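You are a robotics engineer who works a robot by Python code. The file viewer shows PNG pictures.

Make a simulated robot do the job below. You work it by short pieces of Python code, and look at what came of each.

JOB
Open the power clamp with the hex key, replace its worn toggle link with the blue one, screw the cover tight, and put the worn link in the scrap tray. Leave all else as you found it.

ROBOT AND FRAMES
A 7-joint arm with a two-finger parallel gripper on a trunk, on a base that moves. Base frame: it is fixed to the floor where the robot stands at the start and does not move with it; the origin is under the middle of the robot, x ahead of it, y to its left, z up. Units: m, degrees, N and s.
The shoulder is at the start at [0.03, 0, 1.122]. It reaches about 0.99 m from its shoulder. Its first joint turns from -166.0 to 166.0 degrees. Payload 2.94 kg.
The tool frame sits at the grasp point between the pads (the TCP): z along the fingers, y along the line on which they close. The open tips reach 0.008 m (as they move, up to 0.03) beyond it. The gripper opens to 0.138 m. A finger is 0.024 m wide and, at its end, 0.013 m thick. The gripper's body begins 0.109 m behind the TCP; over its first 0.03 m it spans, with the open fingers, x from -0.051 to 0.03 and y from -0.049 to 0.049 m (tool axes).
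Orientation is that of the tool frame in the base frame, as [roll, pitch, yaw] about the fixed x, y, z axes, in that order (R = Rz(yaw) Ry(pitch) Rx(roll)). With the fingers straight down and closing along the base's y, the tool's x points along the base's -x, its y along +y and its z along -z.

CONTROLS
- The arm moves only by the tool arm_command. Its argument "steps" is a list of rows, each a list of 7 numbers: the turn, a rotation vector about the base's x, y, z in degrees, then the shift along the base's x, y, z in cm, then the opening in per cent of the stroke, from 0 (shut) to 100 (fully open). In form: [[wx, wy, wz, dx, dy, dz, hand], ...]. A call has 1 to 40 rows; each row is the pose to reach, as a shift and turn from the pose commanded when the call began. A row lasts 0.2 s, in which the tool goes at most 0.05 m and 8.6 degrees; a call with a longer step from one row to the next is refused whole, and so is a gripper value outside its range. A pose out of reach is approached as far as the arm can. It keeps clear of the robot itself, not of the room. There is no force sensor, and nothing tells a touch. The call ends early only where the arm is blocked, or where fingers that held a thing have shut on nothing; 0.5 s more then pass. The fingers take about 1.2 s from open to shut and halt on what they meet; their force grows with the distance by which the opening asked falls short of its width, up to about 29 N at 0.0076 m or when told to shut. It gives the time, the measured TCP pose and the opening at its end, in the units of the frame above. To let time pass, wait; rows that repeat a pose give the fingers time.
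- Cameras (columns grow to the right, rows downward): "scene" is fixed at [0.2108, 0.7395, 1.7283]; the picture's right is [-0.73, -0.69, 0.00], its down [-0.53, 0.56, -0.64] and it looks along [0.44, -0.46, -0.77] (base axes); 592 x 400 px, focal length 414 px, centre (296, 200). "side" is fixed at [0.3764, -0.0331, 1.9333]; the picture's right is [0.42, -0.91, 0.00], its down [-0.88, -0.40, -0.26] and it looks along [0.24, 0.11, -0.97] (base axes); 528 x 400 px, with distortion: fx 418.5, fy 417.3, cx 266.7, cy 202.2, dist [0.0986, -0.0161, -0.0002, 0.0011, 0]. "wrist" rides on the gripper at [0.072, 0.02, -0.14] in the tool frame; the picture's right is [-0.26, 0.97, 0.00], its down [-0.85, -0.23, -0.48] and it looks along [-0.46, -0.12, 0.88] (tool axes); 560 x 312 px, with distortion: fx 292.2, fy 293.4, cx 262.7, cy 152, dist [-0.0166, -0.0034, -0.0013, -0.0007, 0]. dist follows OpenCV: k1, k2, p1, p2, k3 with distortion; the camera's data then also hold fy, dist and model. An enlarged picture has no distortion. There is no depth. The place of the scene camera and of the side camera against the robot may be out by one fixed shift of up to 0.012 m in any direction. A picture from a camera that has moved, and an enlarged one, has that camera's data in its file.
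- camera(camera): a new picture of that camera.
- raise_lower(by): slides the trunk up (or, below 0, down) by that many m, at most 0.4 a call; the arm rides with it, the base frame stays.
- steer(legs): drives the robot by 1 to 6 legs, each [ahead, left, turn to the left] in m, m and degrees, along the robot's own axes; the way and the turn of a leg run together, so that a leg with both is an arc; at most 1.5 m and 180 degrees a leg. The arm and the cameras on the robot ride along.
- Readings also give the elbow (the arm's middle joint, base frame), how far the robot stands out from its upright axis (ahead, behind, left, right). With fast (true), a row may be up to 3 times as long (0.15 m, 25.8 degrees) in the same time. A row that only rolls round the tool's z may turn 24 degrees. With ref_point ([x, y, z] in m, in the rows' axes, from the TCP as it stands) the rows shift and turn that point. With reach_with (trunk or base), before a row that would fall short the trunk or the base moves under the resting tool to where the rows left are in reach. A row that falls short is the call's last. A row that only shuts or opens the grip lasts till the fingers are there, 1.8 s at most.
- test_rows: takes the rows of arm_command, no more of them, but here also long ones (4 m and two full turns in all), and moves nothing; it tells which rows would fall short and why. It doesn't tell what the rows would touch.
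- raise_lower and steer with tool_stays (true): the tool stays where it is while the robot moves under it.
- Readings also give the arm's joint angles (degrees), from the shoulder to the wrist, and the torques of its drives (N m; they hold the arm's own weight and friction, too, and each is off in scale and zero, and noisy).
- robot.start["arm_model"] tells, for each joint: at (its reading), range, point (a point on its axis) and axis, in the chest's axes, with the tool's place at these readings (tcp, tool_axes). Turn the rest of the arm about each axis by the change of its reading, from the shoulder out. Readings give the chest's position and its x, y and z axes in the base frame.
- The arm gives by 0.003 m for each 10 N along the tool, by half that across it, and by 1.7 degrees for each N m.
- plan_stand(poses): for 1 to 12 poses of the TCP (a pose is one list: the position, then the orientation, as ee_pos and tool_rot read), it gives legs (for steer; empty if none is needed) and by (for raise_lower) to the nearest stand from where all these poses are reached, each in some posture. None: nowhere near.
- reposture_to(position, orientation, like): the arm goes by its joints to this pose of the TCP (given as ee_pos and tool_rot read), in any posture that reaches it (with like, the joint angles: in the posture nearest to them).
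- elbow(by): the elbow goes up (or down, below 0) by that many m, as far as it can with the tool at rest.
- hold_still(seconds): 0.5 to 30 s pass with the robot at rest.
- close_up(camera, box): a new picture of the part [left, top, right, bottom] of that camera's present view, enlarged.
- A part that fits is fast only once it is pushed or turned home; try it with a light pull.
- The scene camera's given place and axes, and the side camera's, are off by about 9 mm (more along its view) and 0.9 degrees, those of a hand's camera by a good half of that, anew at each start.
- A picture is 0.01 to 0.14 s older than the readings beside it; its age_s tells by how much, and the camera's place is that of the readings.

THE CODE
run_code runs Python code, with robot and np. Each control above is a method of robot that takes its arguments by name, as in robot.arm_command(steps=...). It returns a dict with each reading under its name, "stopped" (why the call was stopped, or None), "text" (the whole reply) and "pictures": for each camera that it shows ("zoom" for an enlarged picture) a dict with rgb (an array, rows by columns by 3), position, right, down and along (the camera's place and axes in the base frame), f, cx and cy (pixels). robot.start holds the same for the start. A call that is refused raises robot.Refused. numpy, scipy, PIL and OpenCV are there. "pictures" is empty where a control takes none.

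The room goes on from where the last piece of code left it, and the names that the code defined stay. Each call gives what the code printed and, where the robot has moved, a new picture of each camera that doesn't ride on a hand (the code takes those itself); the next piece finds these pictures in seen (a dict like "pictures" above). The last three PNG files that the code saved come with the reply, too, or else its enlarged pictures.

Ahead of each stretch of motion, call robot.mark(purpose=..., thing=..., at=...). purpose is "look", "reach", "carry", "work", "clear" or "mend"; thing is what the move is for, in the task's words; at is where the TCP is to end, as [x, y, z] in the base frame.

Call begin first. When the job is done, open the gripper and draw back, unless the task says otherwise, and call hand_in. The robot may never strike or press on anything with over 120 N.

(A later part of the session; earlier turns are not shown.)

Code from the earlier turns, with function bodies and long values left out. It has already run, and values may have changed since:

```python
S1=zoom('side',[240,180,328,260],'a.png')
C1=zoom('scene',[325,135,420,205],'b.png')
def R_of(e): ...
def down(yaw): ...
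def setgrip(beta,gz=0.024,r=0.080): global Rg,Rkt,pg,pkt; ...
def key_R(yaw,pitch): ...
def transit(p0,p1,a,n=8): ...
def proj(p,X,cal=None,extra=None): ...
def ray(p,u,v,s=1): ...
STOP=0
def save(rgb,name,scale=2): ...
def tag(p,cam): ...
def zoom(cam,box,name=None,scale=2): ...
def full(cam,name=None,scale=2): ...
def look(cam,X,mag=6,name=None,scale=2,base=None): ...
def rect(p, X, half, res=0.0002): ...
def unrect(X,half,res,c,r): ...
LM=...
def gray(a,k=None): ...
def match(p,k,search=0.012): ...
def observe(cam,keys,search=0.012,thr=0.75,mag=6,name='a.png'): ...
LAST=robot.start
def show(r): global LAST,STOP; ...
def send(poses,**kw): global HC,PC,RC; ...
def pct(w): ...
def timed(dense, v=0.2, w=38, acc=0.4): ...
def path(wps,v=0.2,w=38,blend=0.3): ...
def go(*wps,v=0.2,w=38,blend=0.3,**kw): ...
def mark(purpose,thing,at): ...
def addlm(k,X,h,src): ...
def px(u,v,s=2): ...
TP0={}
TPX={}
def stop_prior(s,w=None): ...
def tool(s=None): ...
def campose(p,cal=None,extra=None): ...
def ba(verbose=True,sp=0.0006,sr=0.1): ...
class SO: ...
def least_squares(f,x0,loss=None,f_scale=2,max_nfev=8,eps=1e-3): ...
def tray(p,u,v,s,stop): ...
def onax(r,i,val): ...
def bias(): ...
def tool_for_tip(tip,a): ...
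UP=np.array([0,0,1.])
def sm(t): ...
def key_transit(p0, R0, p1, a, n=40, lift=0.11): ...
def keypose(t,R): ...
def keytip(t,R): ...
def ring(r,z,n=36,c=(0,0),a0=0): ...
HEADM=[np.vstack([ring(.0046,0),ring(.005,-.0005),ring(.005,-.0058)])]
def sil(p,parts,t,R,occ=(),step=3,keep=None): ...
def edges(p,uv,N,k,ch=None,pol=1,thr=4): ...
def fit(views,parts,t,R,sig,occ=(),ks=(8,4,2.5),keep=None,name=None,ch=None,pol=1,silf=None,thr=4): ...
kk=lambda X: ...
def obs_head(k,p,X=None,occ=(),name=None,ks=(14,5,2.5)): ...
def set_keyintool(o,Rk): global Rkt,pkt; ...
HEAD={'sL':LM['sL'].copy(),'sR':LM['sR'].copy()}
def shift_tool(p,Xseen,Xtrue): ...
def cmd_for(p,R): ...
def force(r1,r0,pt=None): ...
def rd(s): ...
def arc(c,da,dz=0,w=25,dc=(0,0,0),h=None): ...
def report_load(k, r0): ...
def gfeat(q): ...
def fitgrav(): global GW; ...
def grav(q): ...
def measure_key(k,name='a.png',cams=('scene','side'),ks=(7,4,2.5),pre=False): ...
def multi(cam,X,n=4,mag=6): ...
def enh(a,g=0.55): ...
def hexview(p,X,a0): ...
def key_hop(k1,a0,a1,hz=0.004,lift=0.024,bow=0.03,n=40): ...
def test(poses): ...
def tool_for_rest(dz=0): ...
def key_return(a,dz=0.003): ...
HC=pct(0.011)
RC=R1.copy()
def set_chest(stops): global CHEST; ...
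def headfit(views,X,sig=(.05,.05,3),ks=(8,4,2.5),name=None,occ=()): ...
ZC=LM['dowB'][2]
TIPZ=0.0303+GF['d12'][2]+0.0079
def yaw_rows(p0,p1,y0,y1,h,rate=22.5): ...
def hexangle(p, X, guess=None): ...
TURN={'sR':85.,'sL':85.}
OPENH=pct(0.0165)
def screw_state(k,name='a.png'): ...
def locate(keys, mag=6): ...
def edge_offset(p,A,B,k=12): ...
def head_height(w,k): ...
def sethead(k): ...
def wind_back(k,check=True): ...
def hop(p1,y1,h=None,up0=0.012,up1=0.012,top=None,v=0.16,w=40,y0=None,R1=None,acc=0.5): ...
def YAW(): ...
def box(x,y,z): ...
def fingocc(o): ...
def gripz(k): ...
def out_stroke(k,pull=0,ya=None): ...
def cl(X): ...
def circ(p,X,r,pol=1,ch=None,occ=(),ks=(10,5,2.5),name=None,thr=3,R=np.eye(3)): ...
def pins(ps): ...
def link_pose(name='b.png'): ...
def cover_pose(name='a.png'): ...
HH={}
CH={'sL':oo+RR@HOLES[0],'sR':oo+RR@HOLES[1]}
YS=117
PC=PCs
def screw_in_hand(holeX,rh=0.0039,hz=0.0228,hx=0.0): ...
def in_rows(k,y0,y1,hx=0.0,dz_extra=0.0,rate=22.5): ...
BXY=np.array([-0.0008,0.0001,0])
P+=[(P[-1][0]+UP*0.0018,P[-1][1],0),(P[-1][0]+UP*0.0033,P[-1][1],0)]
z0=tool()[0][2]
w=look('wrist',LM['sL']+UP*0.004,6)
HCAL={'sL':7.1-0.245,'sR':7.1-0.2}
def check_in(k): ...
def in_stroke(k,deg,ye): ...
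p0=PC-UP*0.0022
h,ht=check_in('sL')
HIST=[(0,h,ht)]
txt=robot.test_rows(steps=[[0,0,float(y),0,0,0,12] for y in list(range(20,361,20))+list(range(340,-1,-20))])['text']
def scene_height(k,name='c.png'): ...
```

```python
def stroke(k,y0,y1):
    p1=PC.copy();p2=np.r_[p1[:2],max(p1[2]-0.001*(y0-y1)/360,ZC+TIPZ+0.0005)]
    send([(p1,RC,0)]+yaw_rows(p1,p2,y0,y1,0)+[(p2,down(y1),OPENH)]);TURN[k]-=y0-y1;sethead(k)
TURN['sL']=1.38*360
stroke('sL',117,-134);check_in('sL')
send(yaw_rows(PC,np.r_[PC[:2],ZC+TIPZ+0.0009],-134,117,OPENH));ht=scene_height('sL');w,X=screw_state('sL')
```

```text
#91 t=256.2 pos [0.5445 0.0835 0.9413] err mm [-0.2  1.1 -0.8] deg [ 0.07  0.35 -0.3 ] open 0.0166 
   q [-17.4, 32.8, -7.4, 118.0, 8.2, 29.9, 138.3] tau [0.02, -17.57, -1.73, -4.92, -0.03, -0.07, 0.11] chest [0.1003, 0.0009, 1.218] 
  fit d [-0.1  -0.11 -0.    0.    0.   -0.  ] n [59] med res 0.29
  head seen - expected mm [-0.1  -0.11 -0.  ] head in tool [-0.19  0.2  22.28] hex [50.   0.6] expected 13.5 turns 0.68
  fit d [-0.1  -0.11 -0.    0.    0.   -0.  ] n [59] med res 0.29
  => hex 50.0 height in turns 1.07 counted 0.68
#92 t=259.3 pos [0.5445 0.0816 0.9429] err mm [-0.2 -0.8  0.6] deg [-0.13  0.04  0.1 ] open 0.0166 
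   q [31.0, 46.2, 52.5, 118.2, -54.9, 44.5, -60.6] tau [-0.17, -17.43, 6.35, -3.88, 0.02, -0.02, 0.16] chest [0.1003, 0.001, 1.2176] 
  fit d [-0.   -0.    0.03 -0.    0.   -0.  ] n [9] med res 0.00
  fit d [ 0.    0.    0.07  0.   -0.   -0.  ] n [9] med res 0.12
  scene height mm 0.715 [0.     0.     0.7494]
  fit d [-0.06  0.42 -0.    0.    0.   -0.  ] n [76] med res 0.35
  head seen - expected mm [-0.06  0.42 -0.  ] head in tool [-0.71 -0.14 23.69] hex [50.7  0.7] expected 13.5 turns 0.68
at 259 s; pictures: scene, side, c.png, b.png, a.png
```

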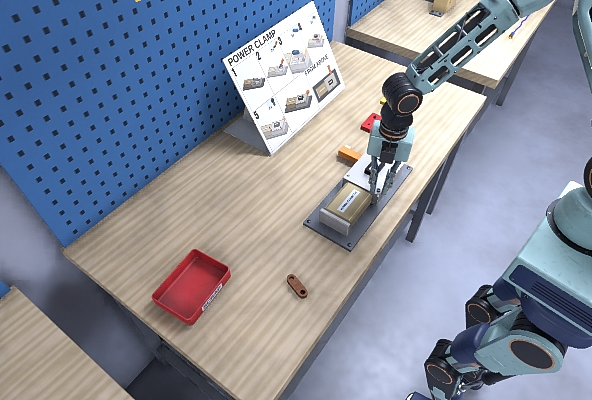

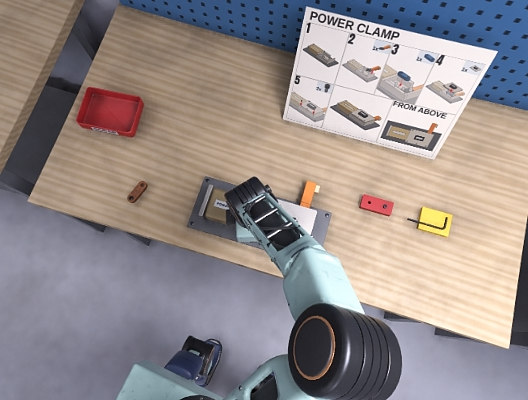

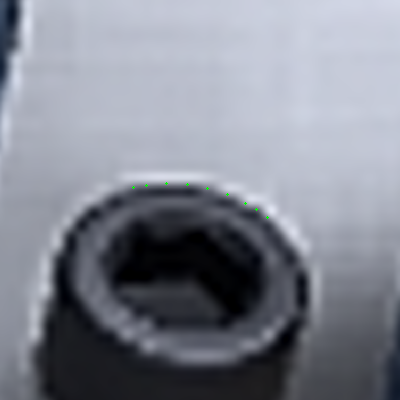

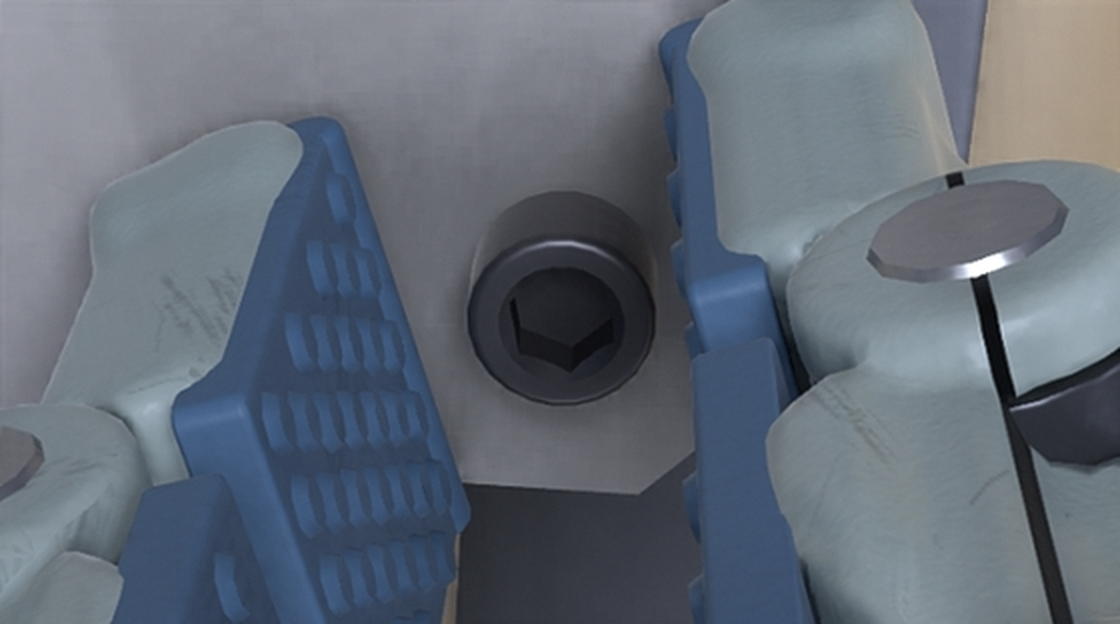

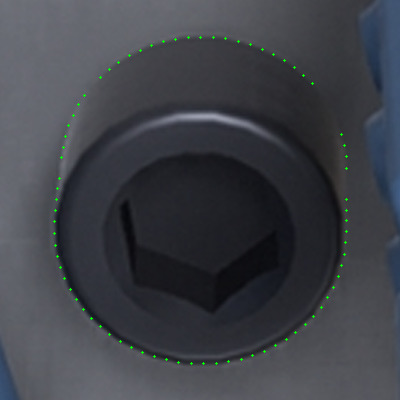

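```python
TURN['sL']=0.715*360
stroke('sL',117,-83);w,X=screw_state('sL');HEXL=float(hexangle(w,X)[0])
YH=20
p1=np.r_[HH['holeR'][:2]+[-0.0004,0.0003],LM['holeR'][2]+TIPZ+0.0001]
P=hop(p1,YH,up0=0.025,up1=0.02,top=0.99,w=42,acc=0.7)
if test(P):
    mark('reach','right screw in holder',p1);send(P);print(bias())
    t,R=tool();w=look('wrist',HH['holeR'],6,'b.png');X=fit([w],HEADM,HH['holeR'],np.eye(3),[2,2,.01,.01,.01,.01],ks=(14,7,3),ch=lambda a:a[...,0],thr=2)[0];print('head in tool',R.T@(X-t)*1000,(X-t)*1000)
    vs=[multi('side',LM['sL']),multi('scene',LM['sL'])]
    print('L height',(headfit(vs,HEAD['sL'],(1,1,1))-headfit([S1,C1],LM['sL'],(1,1,1)))*1000)
```

```text
#93 t=262.4 pos [0.5441 0.082  0.9426] err mm [-0.6 -0.4  0.7] deg [ 0.2   0.02 -0.5 ] open 0.0166 
   q [-5.3, 32.6, 6.8, 118.3, -7.1, 29.7, 100.7] tau [0.35, -18.55, 0.19, -4.54, -0.02, -0.16, 0.09] chest [0.1002, 0.0008, 1.2177] 
  fit d [-0.8  -0.55 -0.   -0.    0.   -0.  ] n [63] med res 0.44
  head seen - expected mm [-0.8  -0.55 -0.  ] head in tool [-0.42  0.24 23.81] hex [40.1  0.4] expected 5.1 turns 0.16
every row is in reach
#94 t=266.3 pos [ 0.7565 -0.1952  0.9046] err mm [ 1.4 -1.4  0.4] deg [-0.09 -0.03 -0.1 ] open 0.0166 
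   q [29.4, 68.3, 26.7, 56.6, -28.6, 60.7, -23.8] tau [0.58, -26.11, 3.08, -5.91, 0.01, -0.29, 0.2] chest [0.0997, 0.0011, 1.2174] 
(array([ 0.0016, -0.0013,  0.0004]), array([-0.0069, -0.0046, -0.1795]))
  fit d [-0.12 -0.17 -0.    0.   -0.    0.  ] n [78] med res 0.44
head in tool [ 0.9366  1.1796 23.3054] [ -1.2792   0.7893 -23.3056]
  fit d [-0.01 -0.03 -0.05  0.   -0.    0.  ] n [38, 42] med res 0.14
  fit d [-0.02  0.02  0.1   0.   -0.    0.  ] n [38, 42] med res 0.24
L height [ 0.0189 -0.0488  0.0121]
at 266 s; pictures: scene, side, a.png, b.png
```

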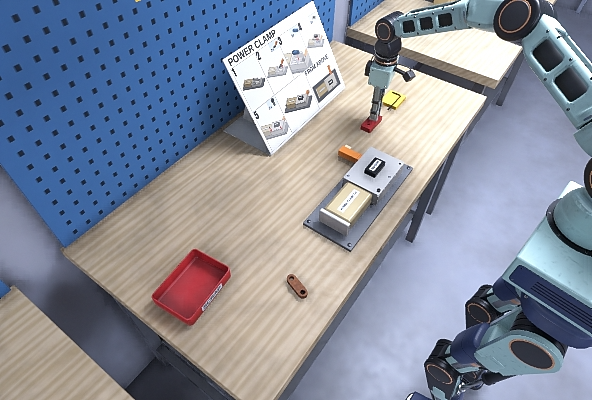

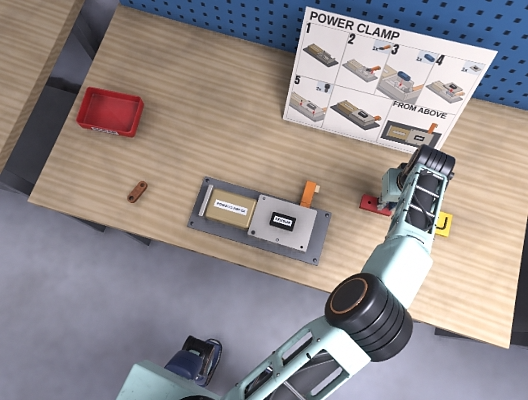

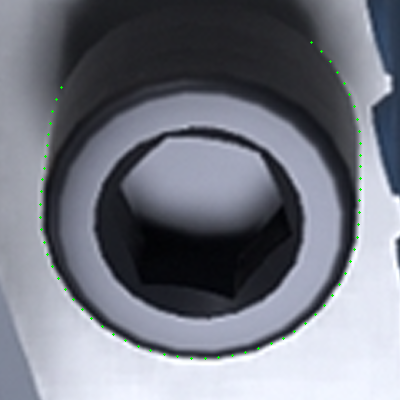

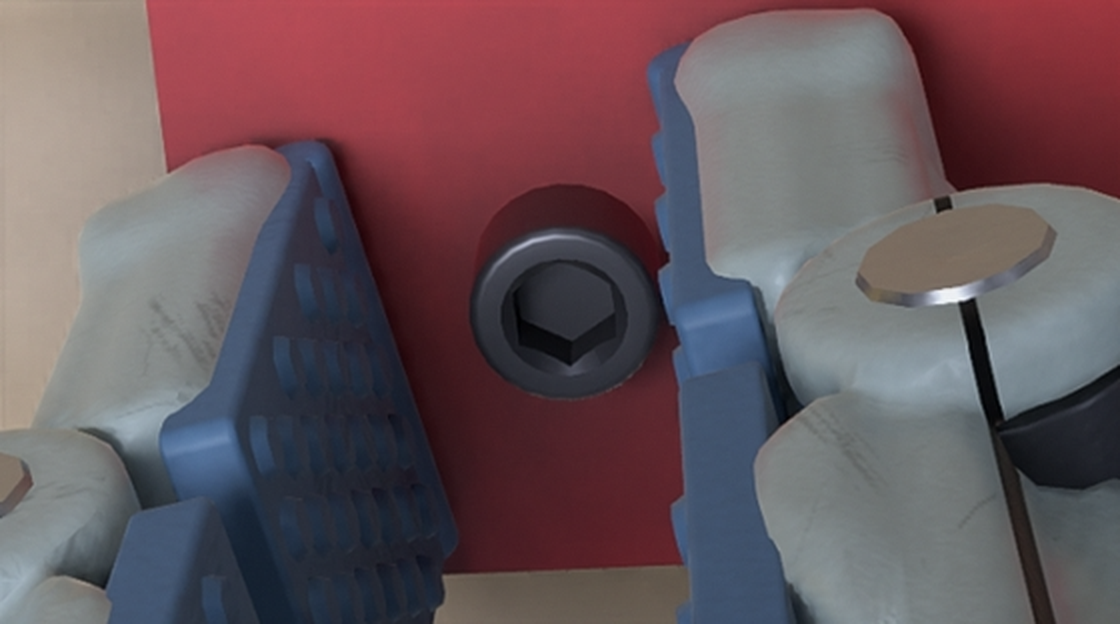

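```python
scene_height('sL')
p0=PC+[-0.0007,0.0005,-0.0002]
send([(p0,RC,HC),(p0,RC,0)]);t,R=tool()
w=look('wrist',HH['holeR'],6);X=fit([w],HEADM,HH['holeR'],np.eye(3),[2,2,.01,.01,.01,.01],ks=(14,7,3),ch=lambda a:a[...,0],thr=2,occ=fingocc(0.0098),keep=lambda V:abs(V@R[:,1])<0.0045)[0];hin=R.T@(X-t);print(bias(),hin*1000)
assert LAST['opening']>0.0085
YS=114
p1=CH['sR']+UP*(hin[2]+0.018+0.003)-down(YS)@[hin[0],0,0]+[-0.0013,0.0002,0]
PCs=PC.copy();pre=[(PC+[0,0,0.001],RC,0),(PC+[0,0,0.005],RC,0),(PC+[0,0,0.011],RC,0)];PC=pre[-1][0]
P=pre+hop(p1,YS,up0=0.02,up1=0.02,top=1.0,acc=0.6,w=42);PC=PCs
if test(P):
    mark('carry','right screw to cover',CH['sR']+UP*0.034);send(P);print(bias())
    e,X=screw_in_hand(CH['sR'],rh=0.0037,hx=hin[0],hz=hin[2])
```

```text
fit d [-0.   -0.   -0.14 -0.   -0.    0.  ] n [10] med res 0.14
  fit d [-0.   -0.   -0.16 -0.    0.    0.  ] n [10] med res 0.13
  scene height mm 0.139 [-0.     -0.      0.0005]
#95 t=267.2 pos [ 0.7545 -0.1951  0.9035] err mm [ 0.1 -1.8 -0.5] deg [-0.19 -0.07 -0.1 ] open 0.0094 
   q [29.6, 67.9, 26.6, 57.6, -28.7, 60.1, -23.6] tau [0.01, -26.89, 3.24, -6.89, 0.03, -0.03, 0.16] chest [0.1007, 0.0008, 1.2172] 
  fit d [ 0.04  0.72  0.    0.   -0.    0.  ] n [5] med res 0.64
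(array([ 0.0002, -0.0017,  0.0001]), array([-0.0988, -0.0321, -0.2025])) [-1.461   1.2823 22.8349]
every row is in reach
#96 t=271.5 pos [ 0.561  -0.0418  0.9556] err mm [-0.3 -0.1 -1. ] deg [ 0.27  0.12 -0.3 ] open 0.0088 
   q [44.8, 42.7, 48.7, 116.1, -47.4, 43.4, -80.2] tau [0.85, -16.49, 5.6, -4.77, 0.04, -0.14, 0.1] chest [0.1008, 0.0009, 1.2176] 
(array([ 0.0006, -0.0005, -0.0006]), array([ 0.3049,  0.1189, -0.398 ]))
  fit d [ 0.79 -0.85 -0.   -0.    0.    0.  ] n [20] med res 0.11
  fit d [ 0.23 -0.06  0.82 -0.02  0.03  0.  ] n [5, 16] med res 0.10
tip-hole mm [-1.3   0.44  3.55] head-hole [-1.3   0.44 21.55] head in tool [-1.32 -0.18 22.02] tilt [-0.  0.  0.]
at 271 s; pictures: scene, side, c.png, b.png, a.png
```

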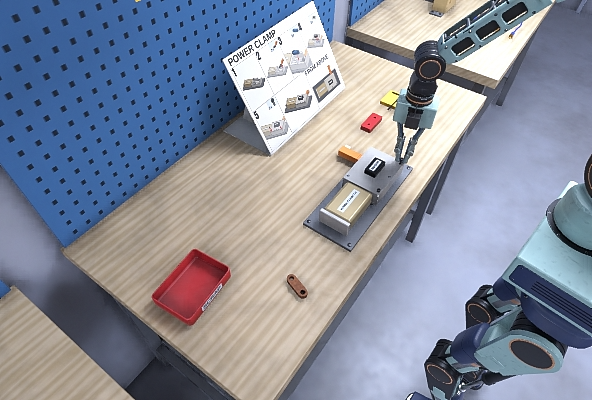

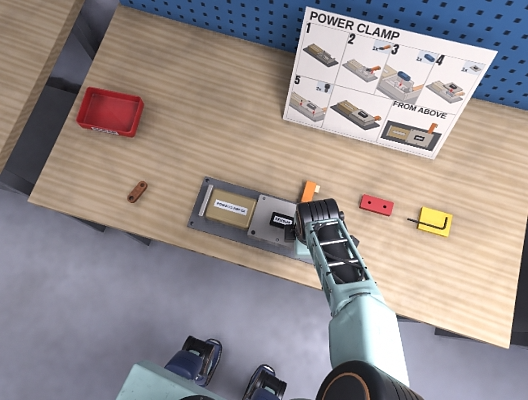

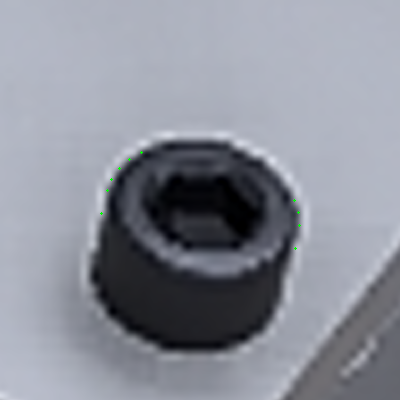

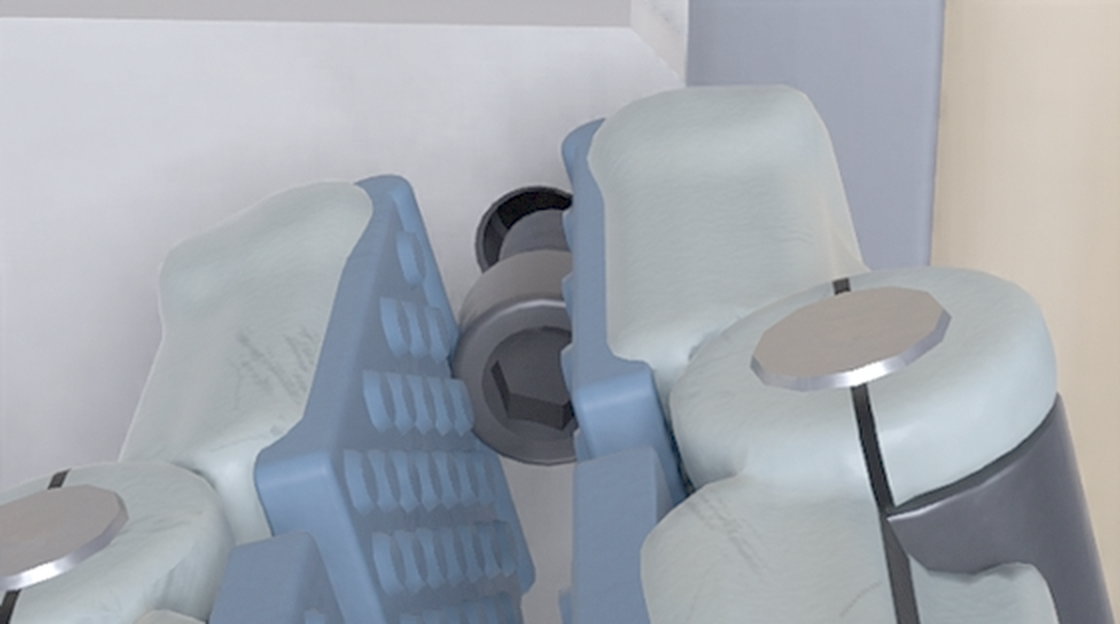

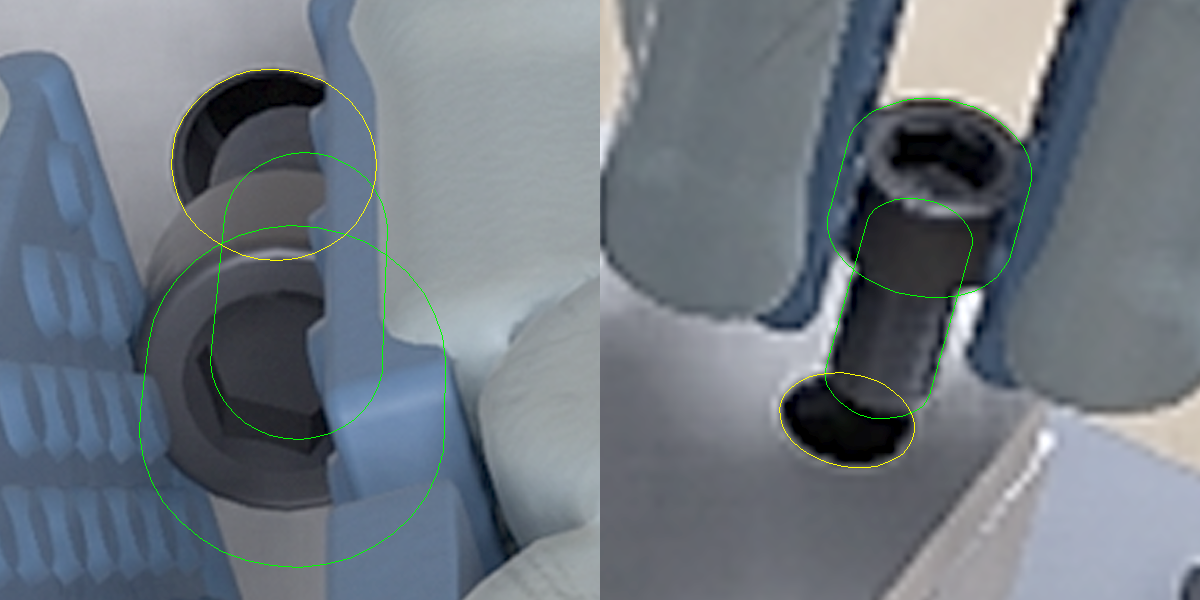

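```python
e,X=screw_in_hand(CH['sR'],rh=0.0037,hx=0.0005,hz=0.0234)
```

```text
fit d [ 0. -0.  0. -0. -0. -0.] n [18] med res 0.00
  fit d [-0.08  0.38  0.08  0.02 -0.02  0.  ] n [9, 16] med res 0.12
tip-hole mm [-0.81 -0.9   2.24] head-hole [-0.82 -0.91 20.24] head in tool [ 0.12 -0.08 23.32] tilt [ 0. -0.  0.]
at 271 s; pictures: b.png, a.png
```

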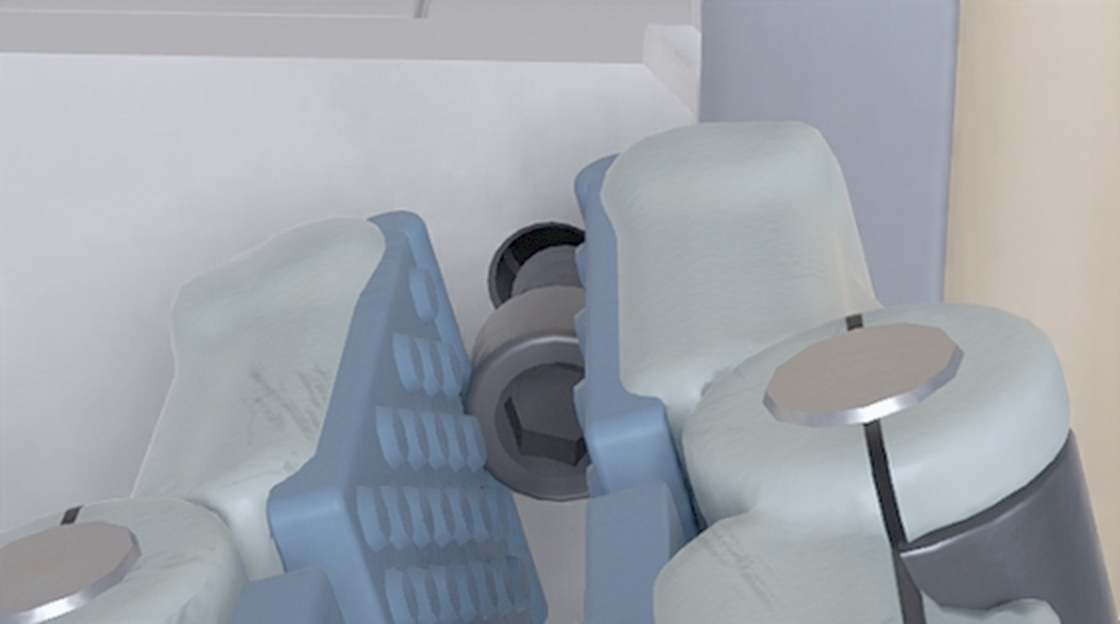

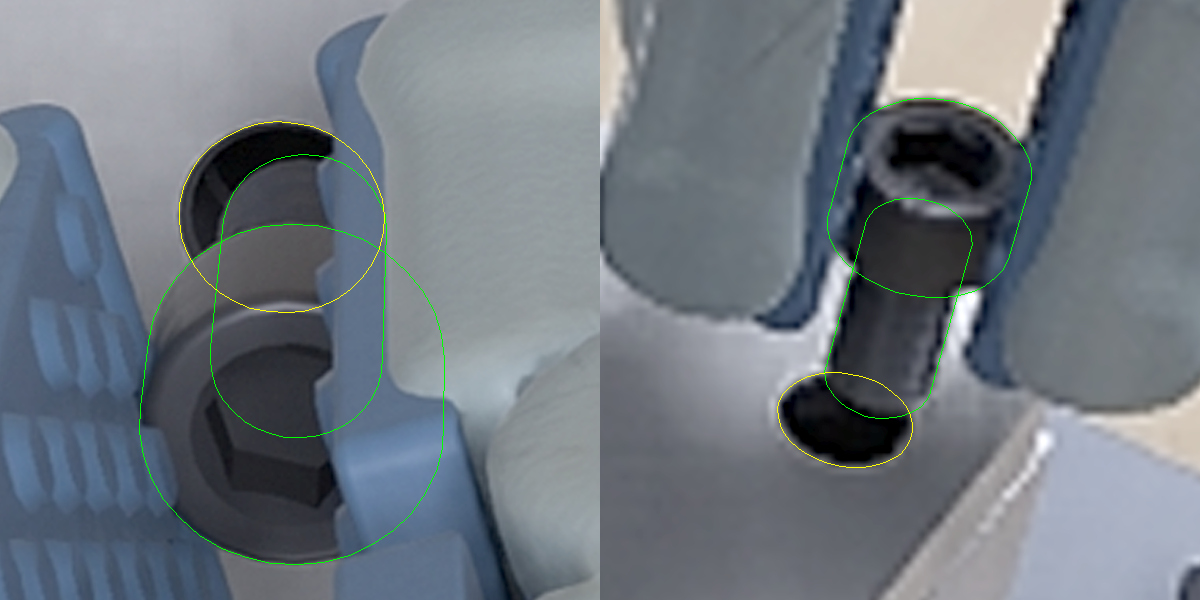

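```python
d=np.array([0.0008,0.0008,0])
send([(PC+d+UP*z,RC,0) for z in (-0.0004,-0.0016,-0.003,-0.004)]);print(bias())
locate(['dowB','sens']);TP0[STOP]=tool();TPX[STOP]=np.zeros(6)
e,X=screw_in_hand(CH['sR'],rh=0.0037,hz=0.0233,hx=0.0001)
```

```text
#97 t=272.3 pos [ 0.5626 -0.0396  0.9537] err mm [0.5 1.3 1.1] deg [ 0.17 -0.14 -0.1 ] open 0.0088 
   q [44.2, 43.0, 48.2, 116.1, -48.0, 43.0, -79.8] tau [-0.26, -16.6, 5.41, -4.1, -0.01, -0.13, 0.19] chest [0.1008, 0.0009, 1.2176] 
(array([0.0012, 0.    , 0.0005]), array([ 0.0955, -0.0729, -0.1272]))
  located by ['dowB'] [-1.03  0.04  0.07  0.    0.01  0.02]
  fit d [-0.1 -0.1 -0.   0.  -0.  -0. ] n [7] med res 0.05
  fit d [ 0.06 -0.11  0.16  0.   -0.    0.  ] n [9, 12] med res 0.11
tip-hole mm [ 0.49 -0.32 -0.7 ] head-hole [ 0.49 -0.32 17.3 ] head in tool [ 0.23 -0.01 23.14] tilt [ 0. -0.  0.]
at 272 s; pictures: scene, side, b.png, a.png
```

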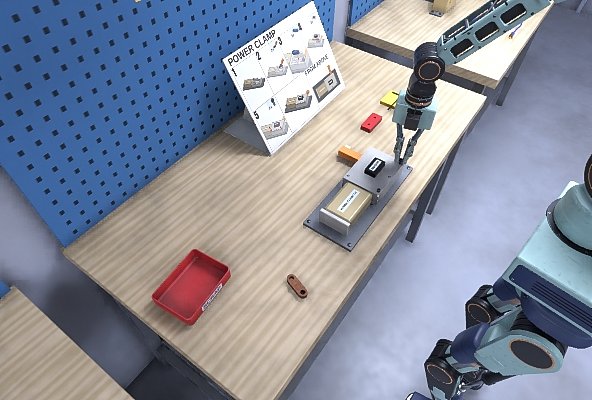

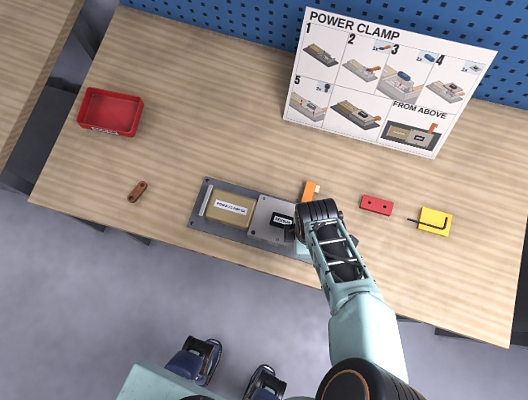

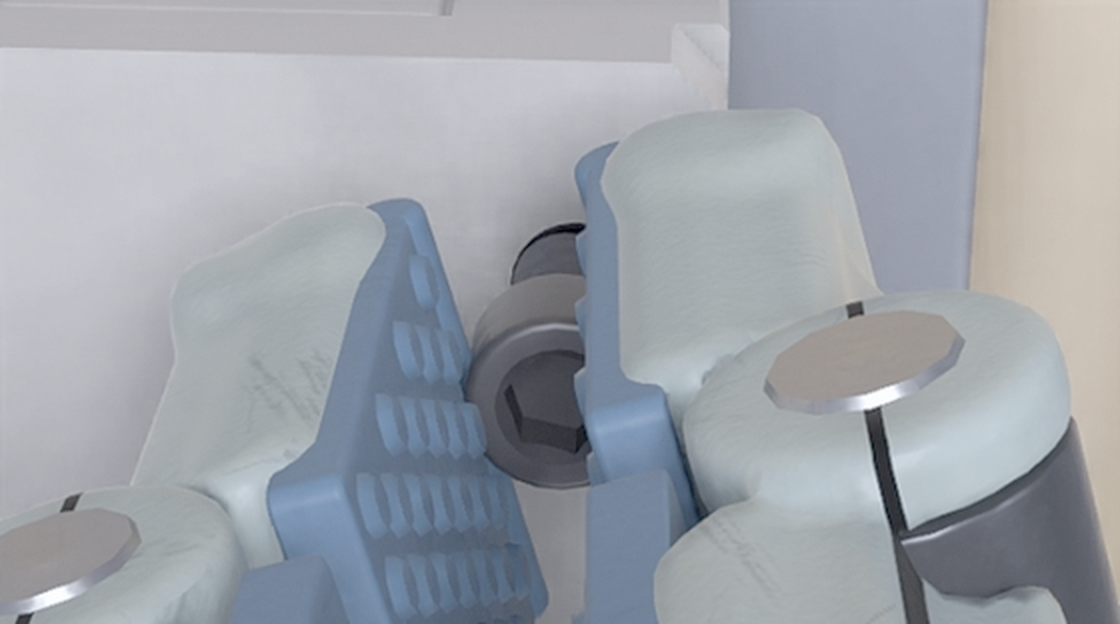

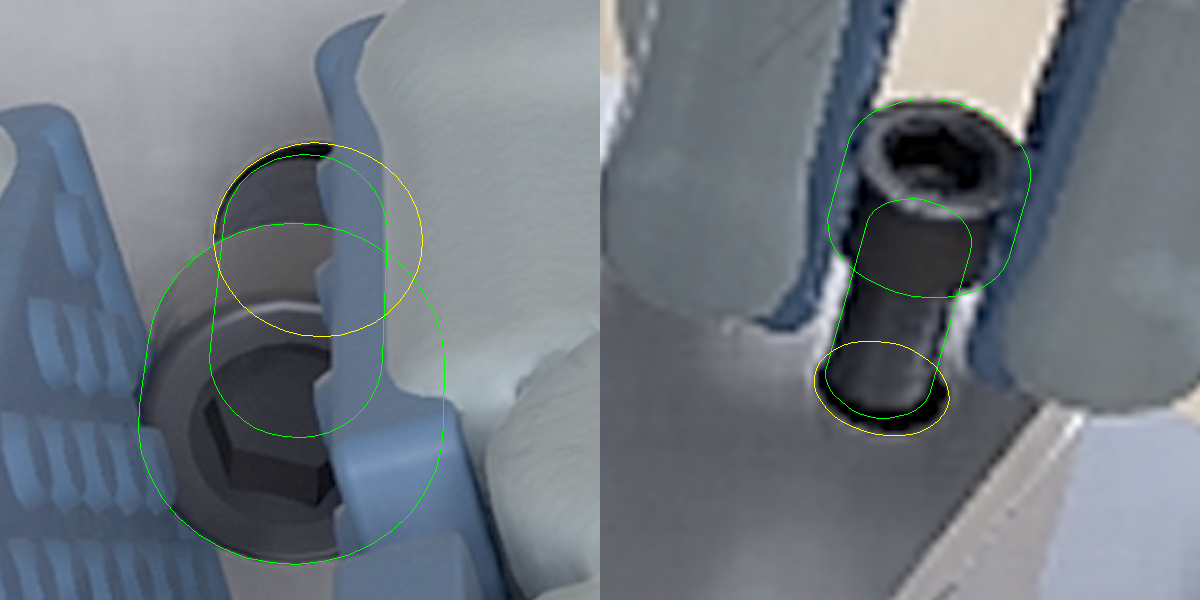

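```python
mark('work','start right screw in its thread',CH['sR']+UP*0.0335)
d=np.array([-0.0005,0.0003,0])
send([(PC+d+UP*z,RC,0) for z in (-0.0003,-0.0015,-0.0038,-0.006,-0.0072)]);print(bias())
t,R=tool();print('head above cover',(t[2]-0.0231-ZC)*1000)
w=look('wrist',LM['sR']+UP*0.004,6);save(enh(w['rgb']),'b.png');look('scene',LM['sR'],6,'c.png');
```

```text
#98 t=273.4 pos [ 0.5624 -0.0409  0.948 ] err mm [ 0.8 -0.3  2.6] deg [ 0.08 -0.18 -0.1 ] open 0.0088 
   q [43.6, 43.5, 47.4, 116.3, -48.8, 42.3, -79.2] tau [-0.08, -14.27, 3.5, -3.6, -0.08, -0.03, 0.17] chest [0.1, -0.0005, 1.2165] 
(array([ 0.0003, -0.0008,  0.0023]), array([ 0.0527, -0.1041, -0.0815]))
head above cover 11.792273372570383
at 273 s; pictures: scene, side, b.png, c.png
```

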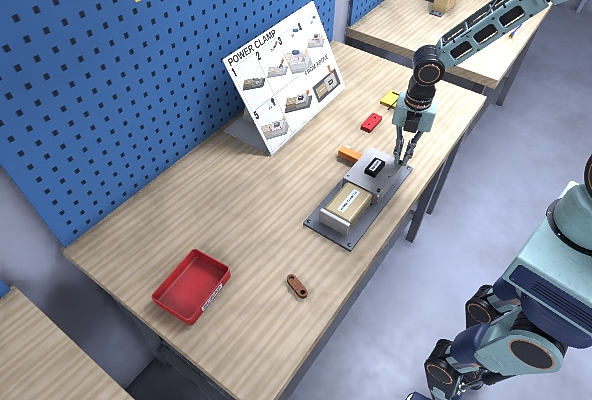

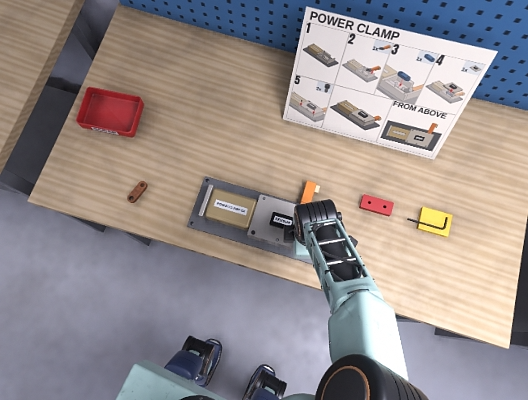

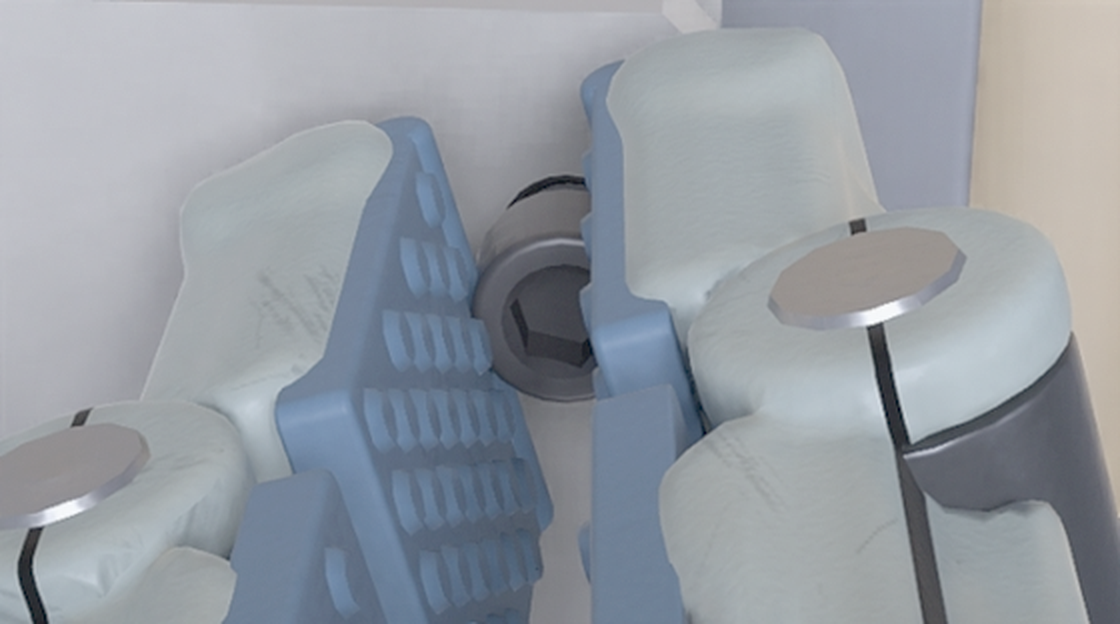

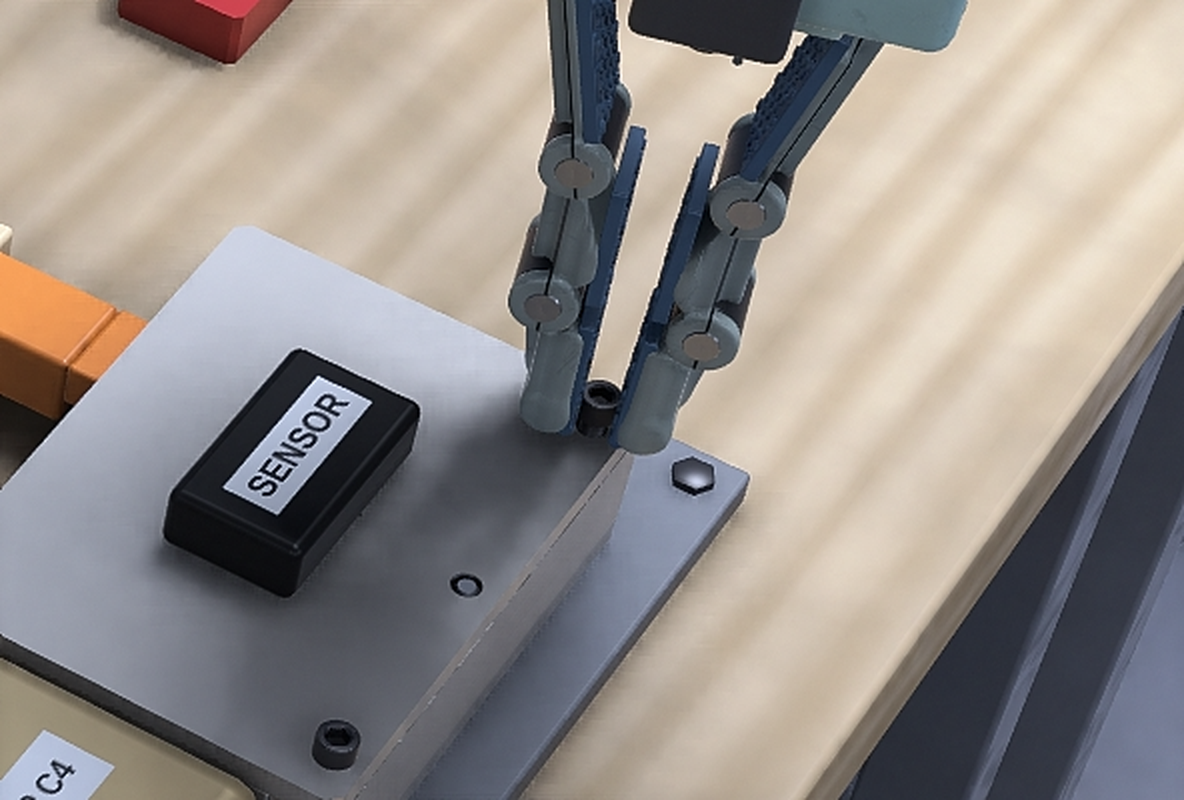

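```python
TURN['sR']=5.2*360;sethead('sR');h0=scene_height('sR')
BXY=np.array([-0.0005,0.0002,0])
P=in_rows('sR',YS,-172,hx=0.0002,dz_extra=0.0014,rate=20)
P+=[(P[-1][0]+UP*0.0018,P[-1][1],0),(P[-1][0]+UP*0.0033,P[-1][1],0)]
z0=tool()[0][2]
send(P);print(bias(),'dz',(tool()[0][2]-z0)*1000)
w=look('wrist',LM['sR']+UP*0.004,6);save(enh(w['rgb']),'b.png')
```

```text
fit d [ 0.   0.  -0.1  0.  -0.   0. ] n [8] med res 0.12
  fit d [ 0.    0.   -0.32  0.   -0.    0.  ] n [8] med res 0.06
  scene height mm 4.984 [0.     0.     4.8835]
#99 t=277.2 pos [ 0.5608 -0.0404  0.9472] err mm [-0.4  0.1 -2.1] deg [ 0.01 -0.1   0.  ] open 0.0088 
   q [-12.3, 34.6, -21.4, 116.5, 22.8, 32.8, 147.1] tau [-0.01, -21.08, -4.53, -5.43, -0.09, 0.23, 0.15] chest [0.1005, 0.0004, 1.2171] 
(array([ 0.0002, -0.0001, -0.0027]), array([ 0.0933, -0.1081, -0.1649])) dz -1.01775212308719
at 277 s; pictures: scene, side, c.png, b.png
```

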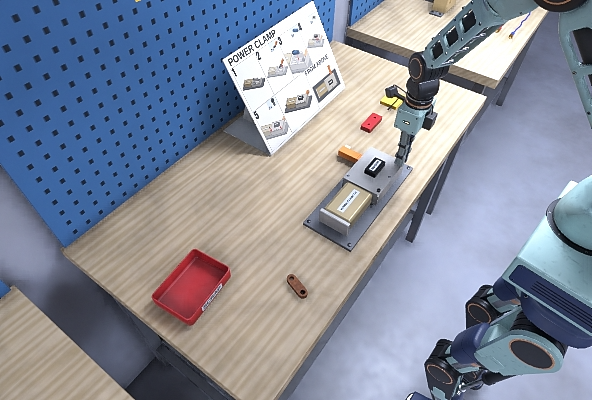

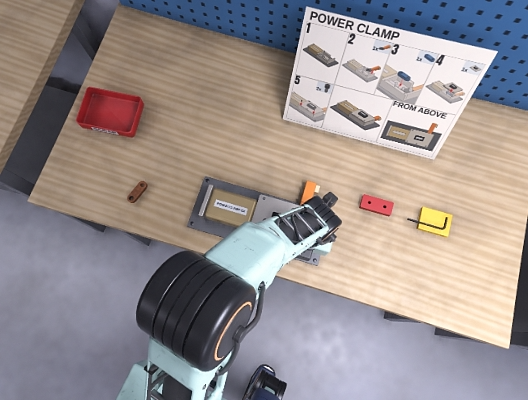

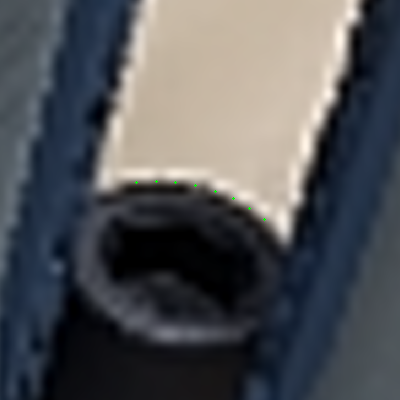

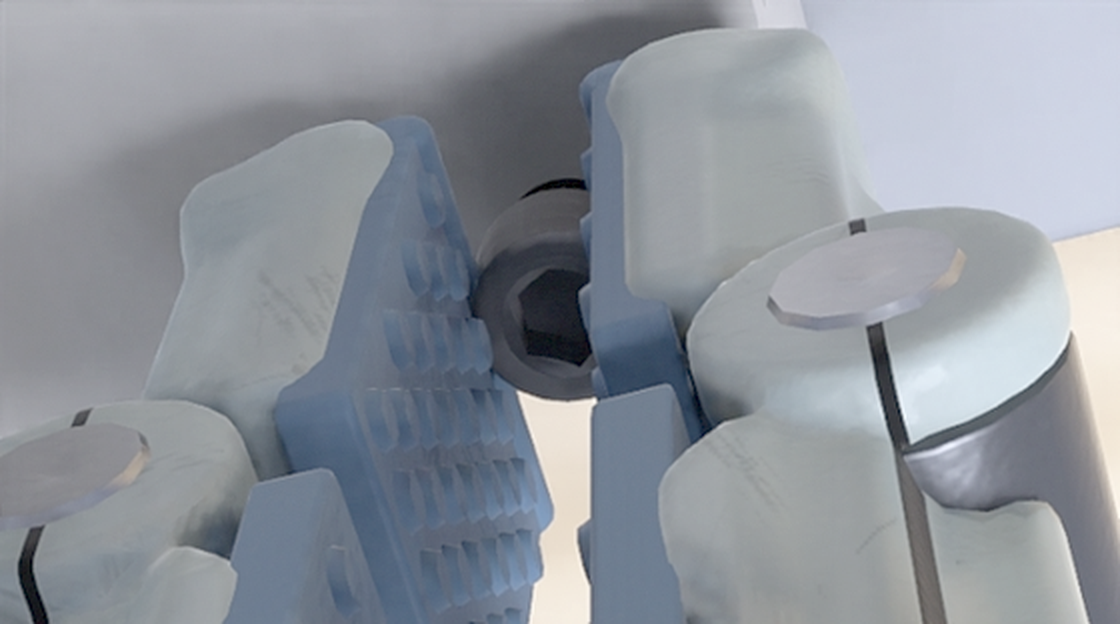

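```python
p0=PC-UP*0.0024
mark('work','run in right screw',np.r_[LM['sR'][:2],ZC+TIPZ+0.0006])
send([(p0,RC,0),(p0,RC,OPENH)])
TURN['sR']=4.25*360;sethead('sR');h,ht=check_in('sR');HISTR=[(0,h,ht)]
txt=robot.test_rows(steps=[[0,0,float(y),0,0,0,12] for y in list(range(21,379,21))+list(range(357,-1,-21))])['text'];print(txt)
if txt.startswith('every'):
    for i in range(3):HISTR.append((378,)+in_stroke('sR',378,-172))
    send(yaw_rows(PC,np.r_[PC[:2],ZC+TIPZ+0.0014],-172,114,OPENH));scene_height('sR');w,X=screw_state('sR')
```

```text
#100 t=277.9 pos [ 0.5607 -0.0405  0.9469] err mm [-0.5  0.  -0. ] deg [ 0.13 -0.18  0.  ] open 0.0169 
   q [-12.3, 34.6, -21.3, 116.5, 22.9, 32.7, 147.1] tau [0.19, -17.7, -3.37, -4.89, 0.05, -0.01, 0.13] chest [0.1001, 0.0004, 1.2173] 
  fit d [ 0.21 -0.13 -0.   -0.    0.   -0.  ] n [57] med res 0.57
  head seen - expected mm [ 0.21 -0.13 -0.  ] head in tool [ 0.78  0.75 23.61] hex [8.3 0.5] expected 37.7 turns 4.25
  fit d [ 0.21 -0.13 -0.   -0.    0.   -0.  ] n [57] med res 0.57
  => hex 8.3 height in turns 2.34 counted 4.25
every row is in reach
#101 t=286.4 pos [ 0.5624 -0.0407  0.9419] err mm [ 1.  -0.2 -0.4] deg [0.1  0.01 0.1 ] open 0.0169 
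   q [-11.4, 35.2, -20.3, 116.1, 22.2, 32.5, 147.6] tau [0.17, -18.41, -3.39, -4.57, 0.0, -0.15, 0.13] chest [0.1, 0.0003, 1.2169] 
  fit d [ 0.11 -0.12 -0.    0.    0.   -0.  ] n [70] med res 0.56
  head seen - expected mm [ 0.11 -0.12 -0.  ] head in tool [-0.56  0.37 20.61] hex [58.8  0.6] expected 19.7 turns 3.20
  fit d [ 0.11 -0.12 -0.    0.    0.   -0.  ] n [70] med res 0.56
  => hex 58.8 height in turns 3.55 counted 3.20
#102 t=295.1 pos [ 0.561  -0.0402  0.9418] err mm [-0.4  0.3 -0.2] deg [ 0.09  0.11 -0.  ] open 0.0169 
   q [-11.7, 35.2, -20.8, 116.1, 22.7, 32.7, 147.1] tau [-0.17, -17.77, -2.97, -5.04, -0.01, -0.1, 0.12] chest [0.1007, -0.0006, 1.2169] 
  fit d [-0.16  0.5  -0.    0.    0.   -0.  ] n [57] med res 0.45
  head seen - expected mm [-0.16  0.5  -0.  ] head in tool [ 0.17 -0.5  21.46] hex [53.7  0.6] expected 1.7 turns 2.15
  fit d [-0.16  0.5  -0.    0.    0.   -0.  ] n [57] med res 0.45
  => hex 53.7 height in turns 2.64 counted 2.15
#103 t=303.8 pos [ 0.5623 -0.04    0.9422] err mm [0.9 0.5 0.2] deg [ 0.01 -0.1  -0.3 ] open 0.0169 
   q [-11.5, 35.3, -20.3, 116.2, 22.4, 32.2, 147.7] tau [-0.12, -17.37, -3.64, -5.2, -0.02, -0.03, 0.1] chest [0.1015, 0.0002, 1.2171] 
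  fit d [-0.15  0.6  -0.    0.    0.   -0.  ] n [57] med res 0.38
  head seen - expected mm [-0.15  0.6  -0.  ] head in tool [-0.35  0.26 22.07] hex [42.9  0.6] expected 43.7 turns 1.10
Traceback (most recent call last):
  File "code93", line 7, in <module>
    for i in range(3):HISTR.append((378,)+in_stroke('sR',378,-172))
                                          ~~~~~~~~~^^^^^^^^^^^^^^^
  File "code84", line 9, in in_stroke
    send(P);TURN[k]-=deg;sethead(k);return check_in(k)
                                           ~~~~~~~~^^^
  File "code84", line 3, in check_in
    w,X=screw_state(k);h=float(hexangle(w,X)[0]);ht=head_height(w,k)[1]*1000-HCAL[k];print('  => hex %.1f'%h,'height in turns %.2f'%ht,'counted %.2f'%(TURN[k]/360));return h,ht
                                                    ~~~~~~~~~~~^^^^^
  File "code47", line 18, in head_height
    c=np.r_[LM[k][:2],ZC];E=np.vstack([edge_offset(w,c+Rc@[-0.0085,s*0.0045,0],c+Rc@[-0.0085,s*0.0065,0]) for s in (1,-1)])
                            ~~~~~~~~~^^^^^^^^^^^^^^^^^^^^^^^^^^^^^^^^^^^^^^^^^^^^^^^^^^^^^^^^^^^^^^^^^^^^^^^^^^^^^^^^^^^^^^
ValueError: all the input array dimensions except for the concatenation axis must match exactly, but along dimension 1, the array at index 0 has size 3 and the array at index 1 has size 0
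at 304 s; pictures: scene, side, b.png, a.png
```

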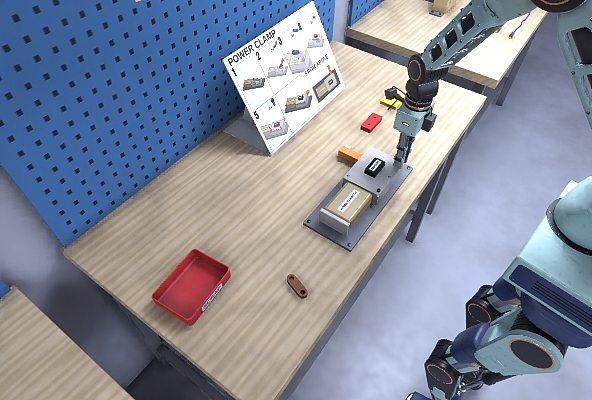

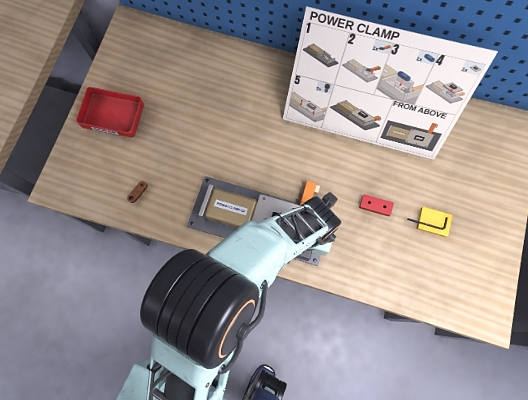

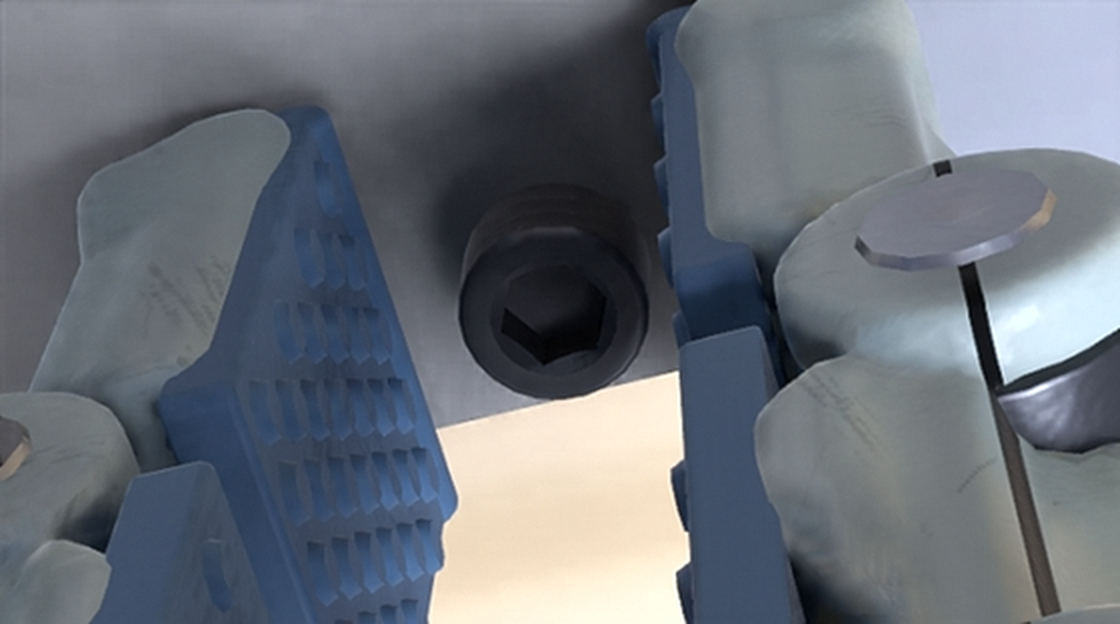

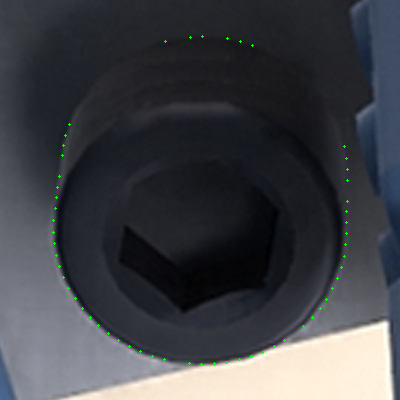

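```python
TURN['sR']+=29;sethead('sR')
send(yaw_rows(PC,np.r_[PC[:2],ZC+TIPZ+0.0012],-172,114,OPENH));scene_height('sR');w,X=screw_state('sR')
```

```text
#104 t=307.0 pos [ 0.5639 -0.0402  0.9417] err mm [ 2.5  0.3 -0.9] deg [-0.17  0.14  0.3 ] open 0.0169 
   q [44.2, 44.9, 48.6, 115.9, -50.8, 43.3, -77.9] tau [0.35, -16.76, 5.91, -4.54, -0.01, -0.01, 0.18] chest [0.1009, 0.0007, 1.2175] 
  fit d [ 0.    0.   -0.11  0.   -0.    0.  ] n [9] med res 0.11
  fit d [ 0.    0.   -0.08  0.   -0.   -0.  ] n [9] med res 0.00
  scene height mm 1.207 [0.     0.     1.1009]
  fit d [ 0.87  0.15 -0.    0.    0.   -0.  ] n [76] med res 0.28
  head seen - expected mm [ 0.87  0.15 -0.  ] head in tool [-0.85  0.32 22.98] hex [42.   0.8] expected 12.7 turns 1.18
at 307 s; pictures: scene, side, c.png, b.png, a.png
```

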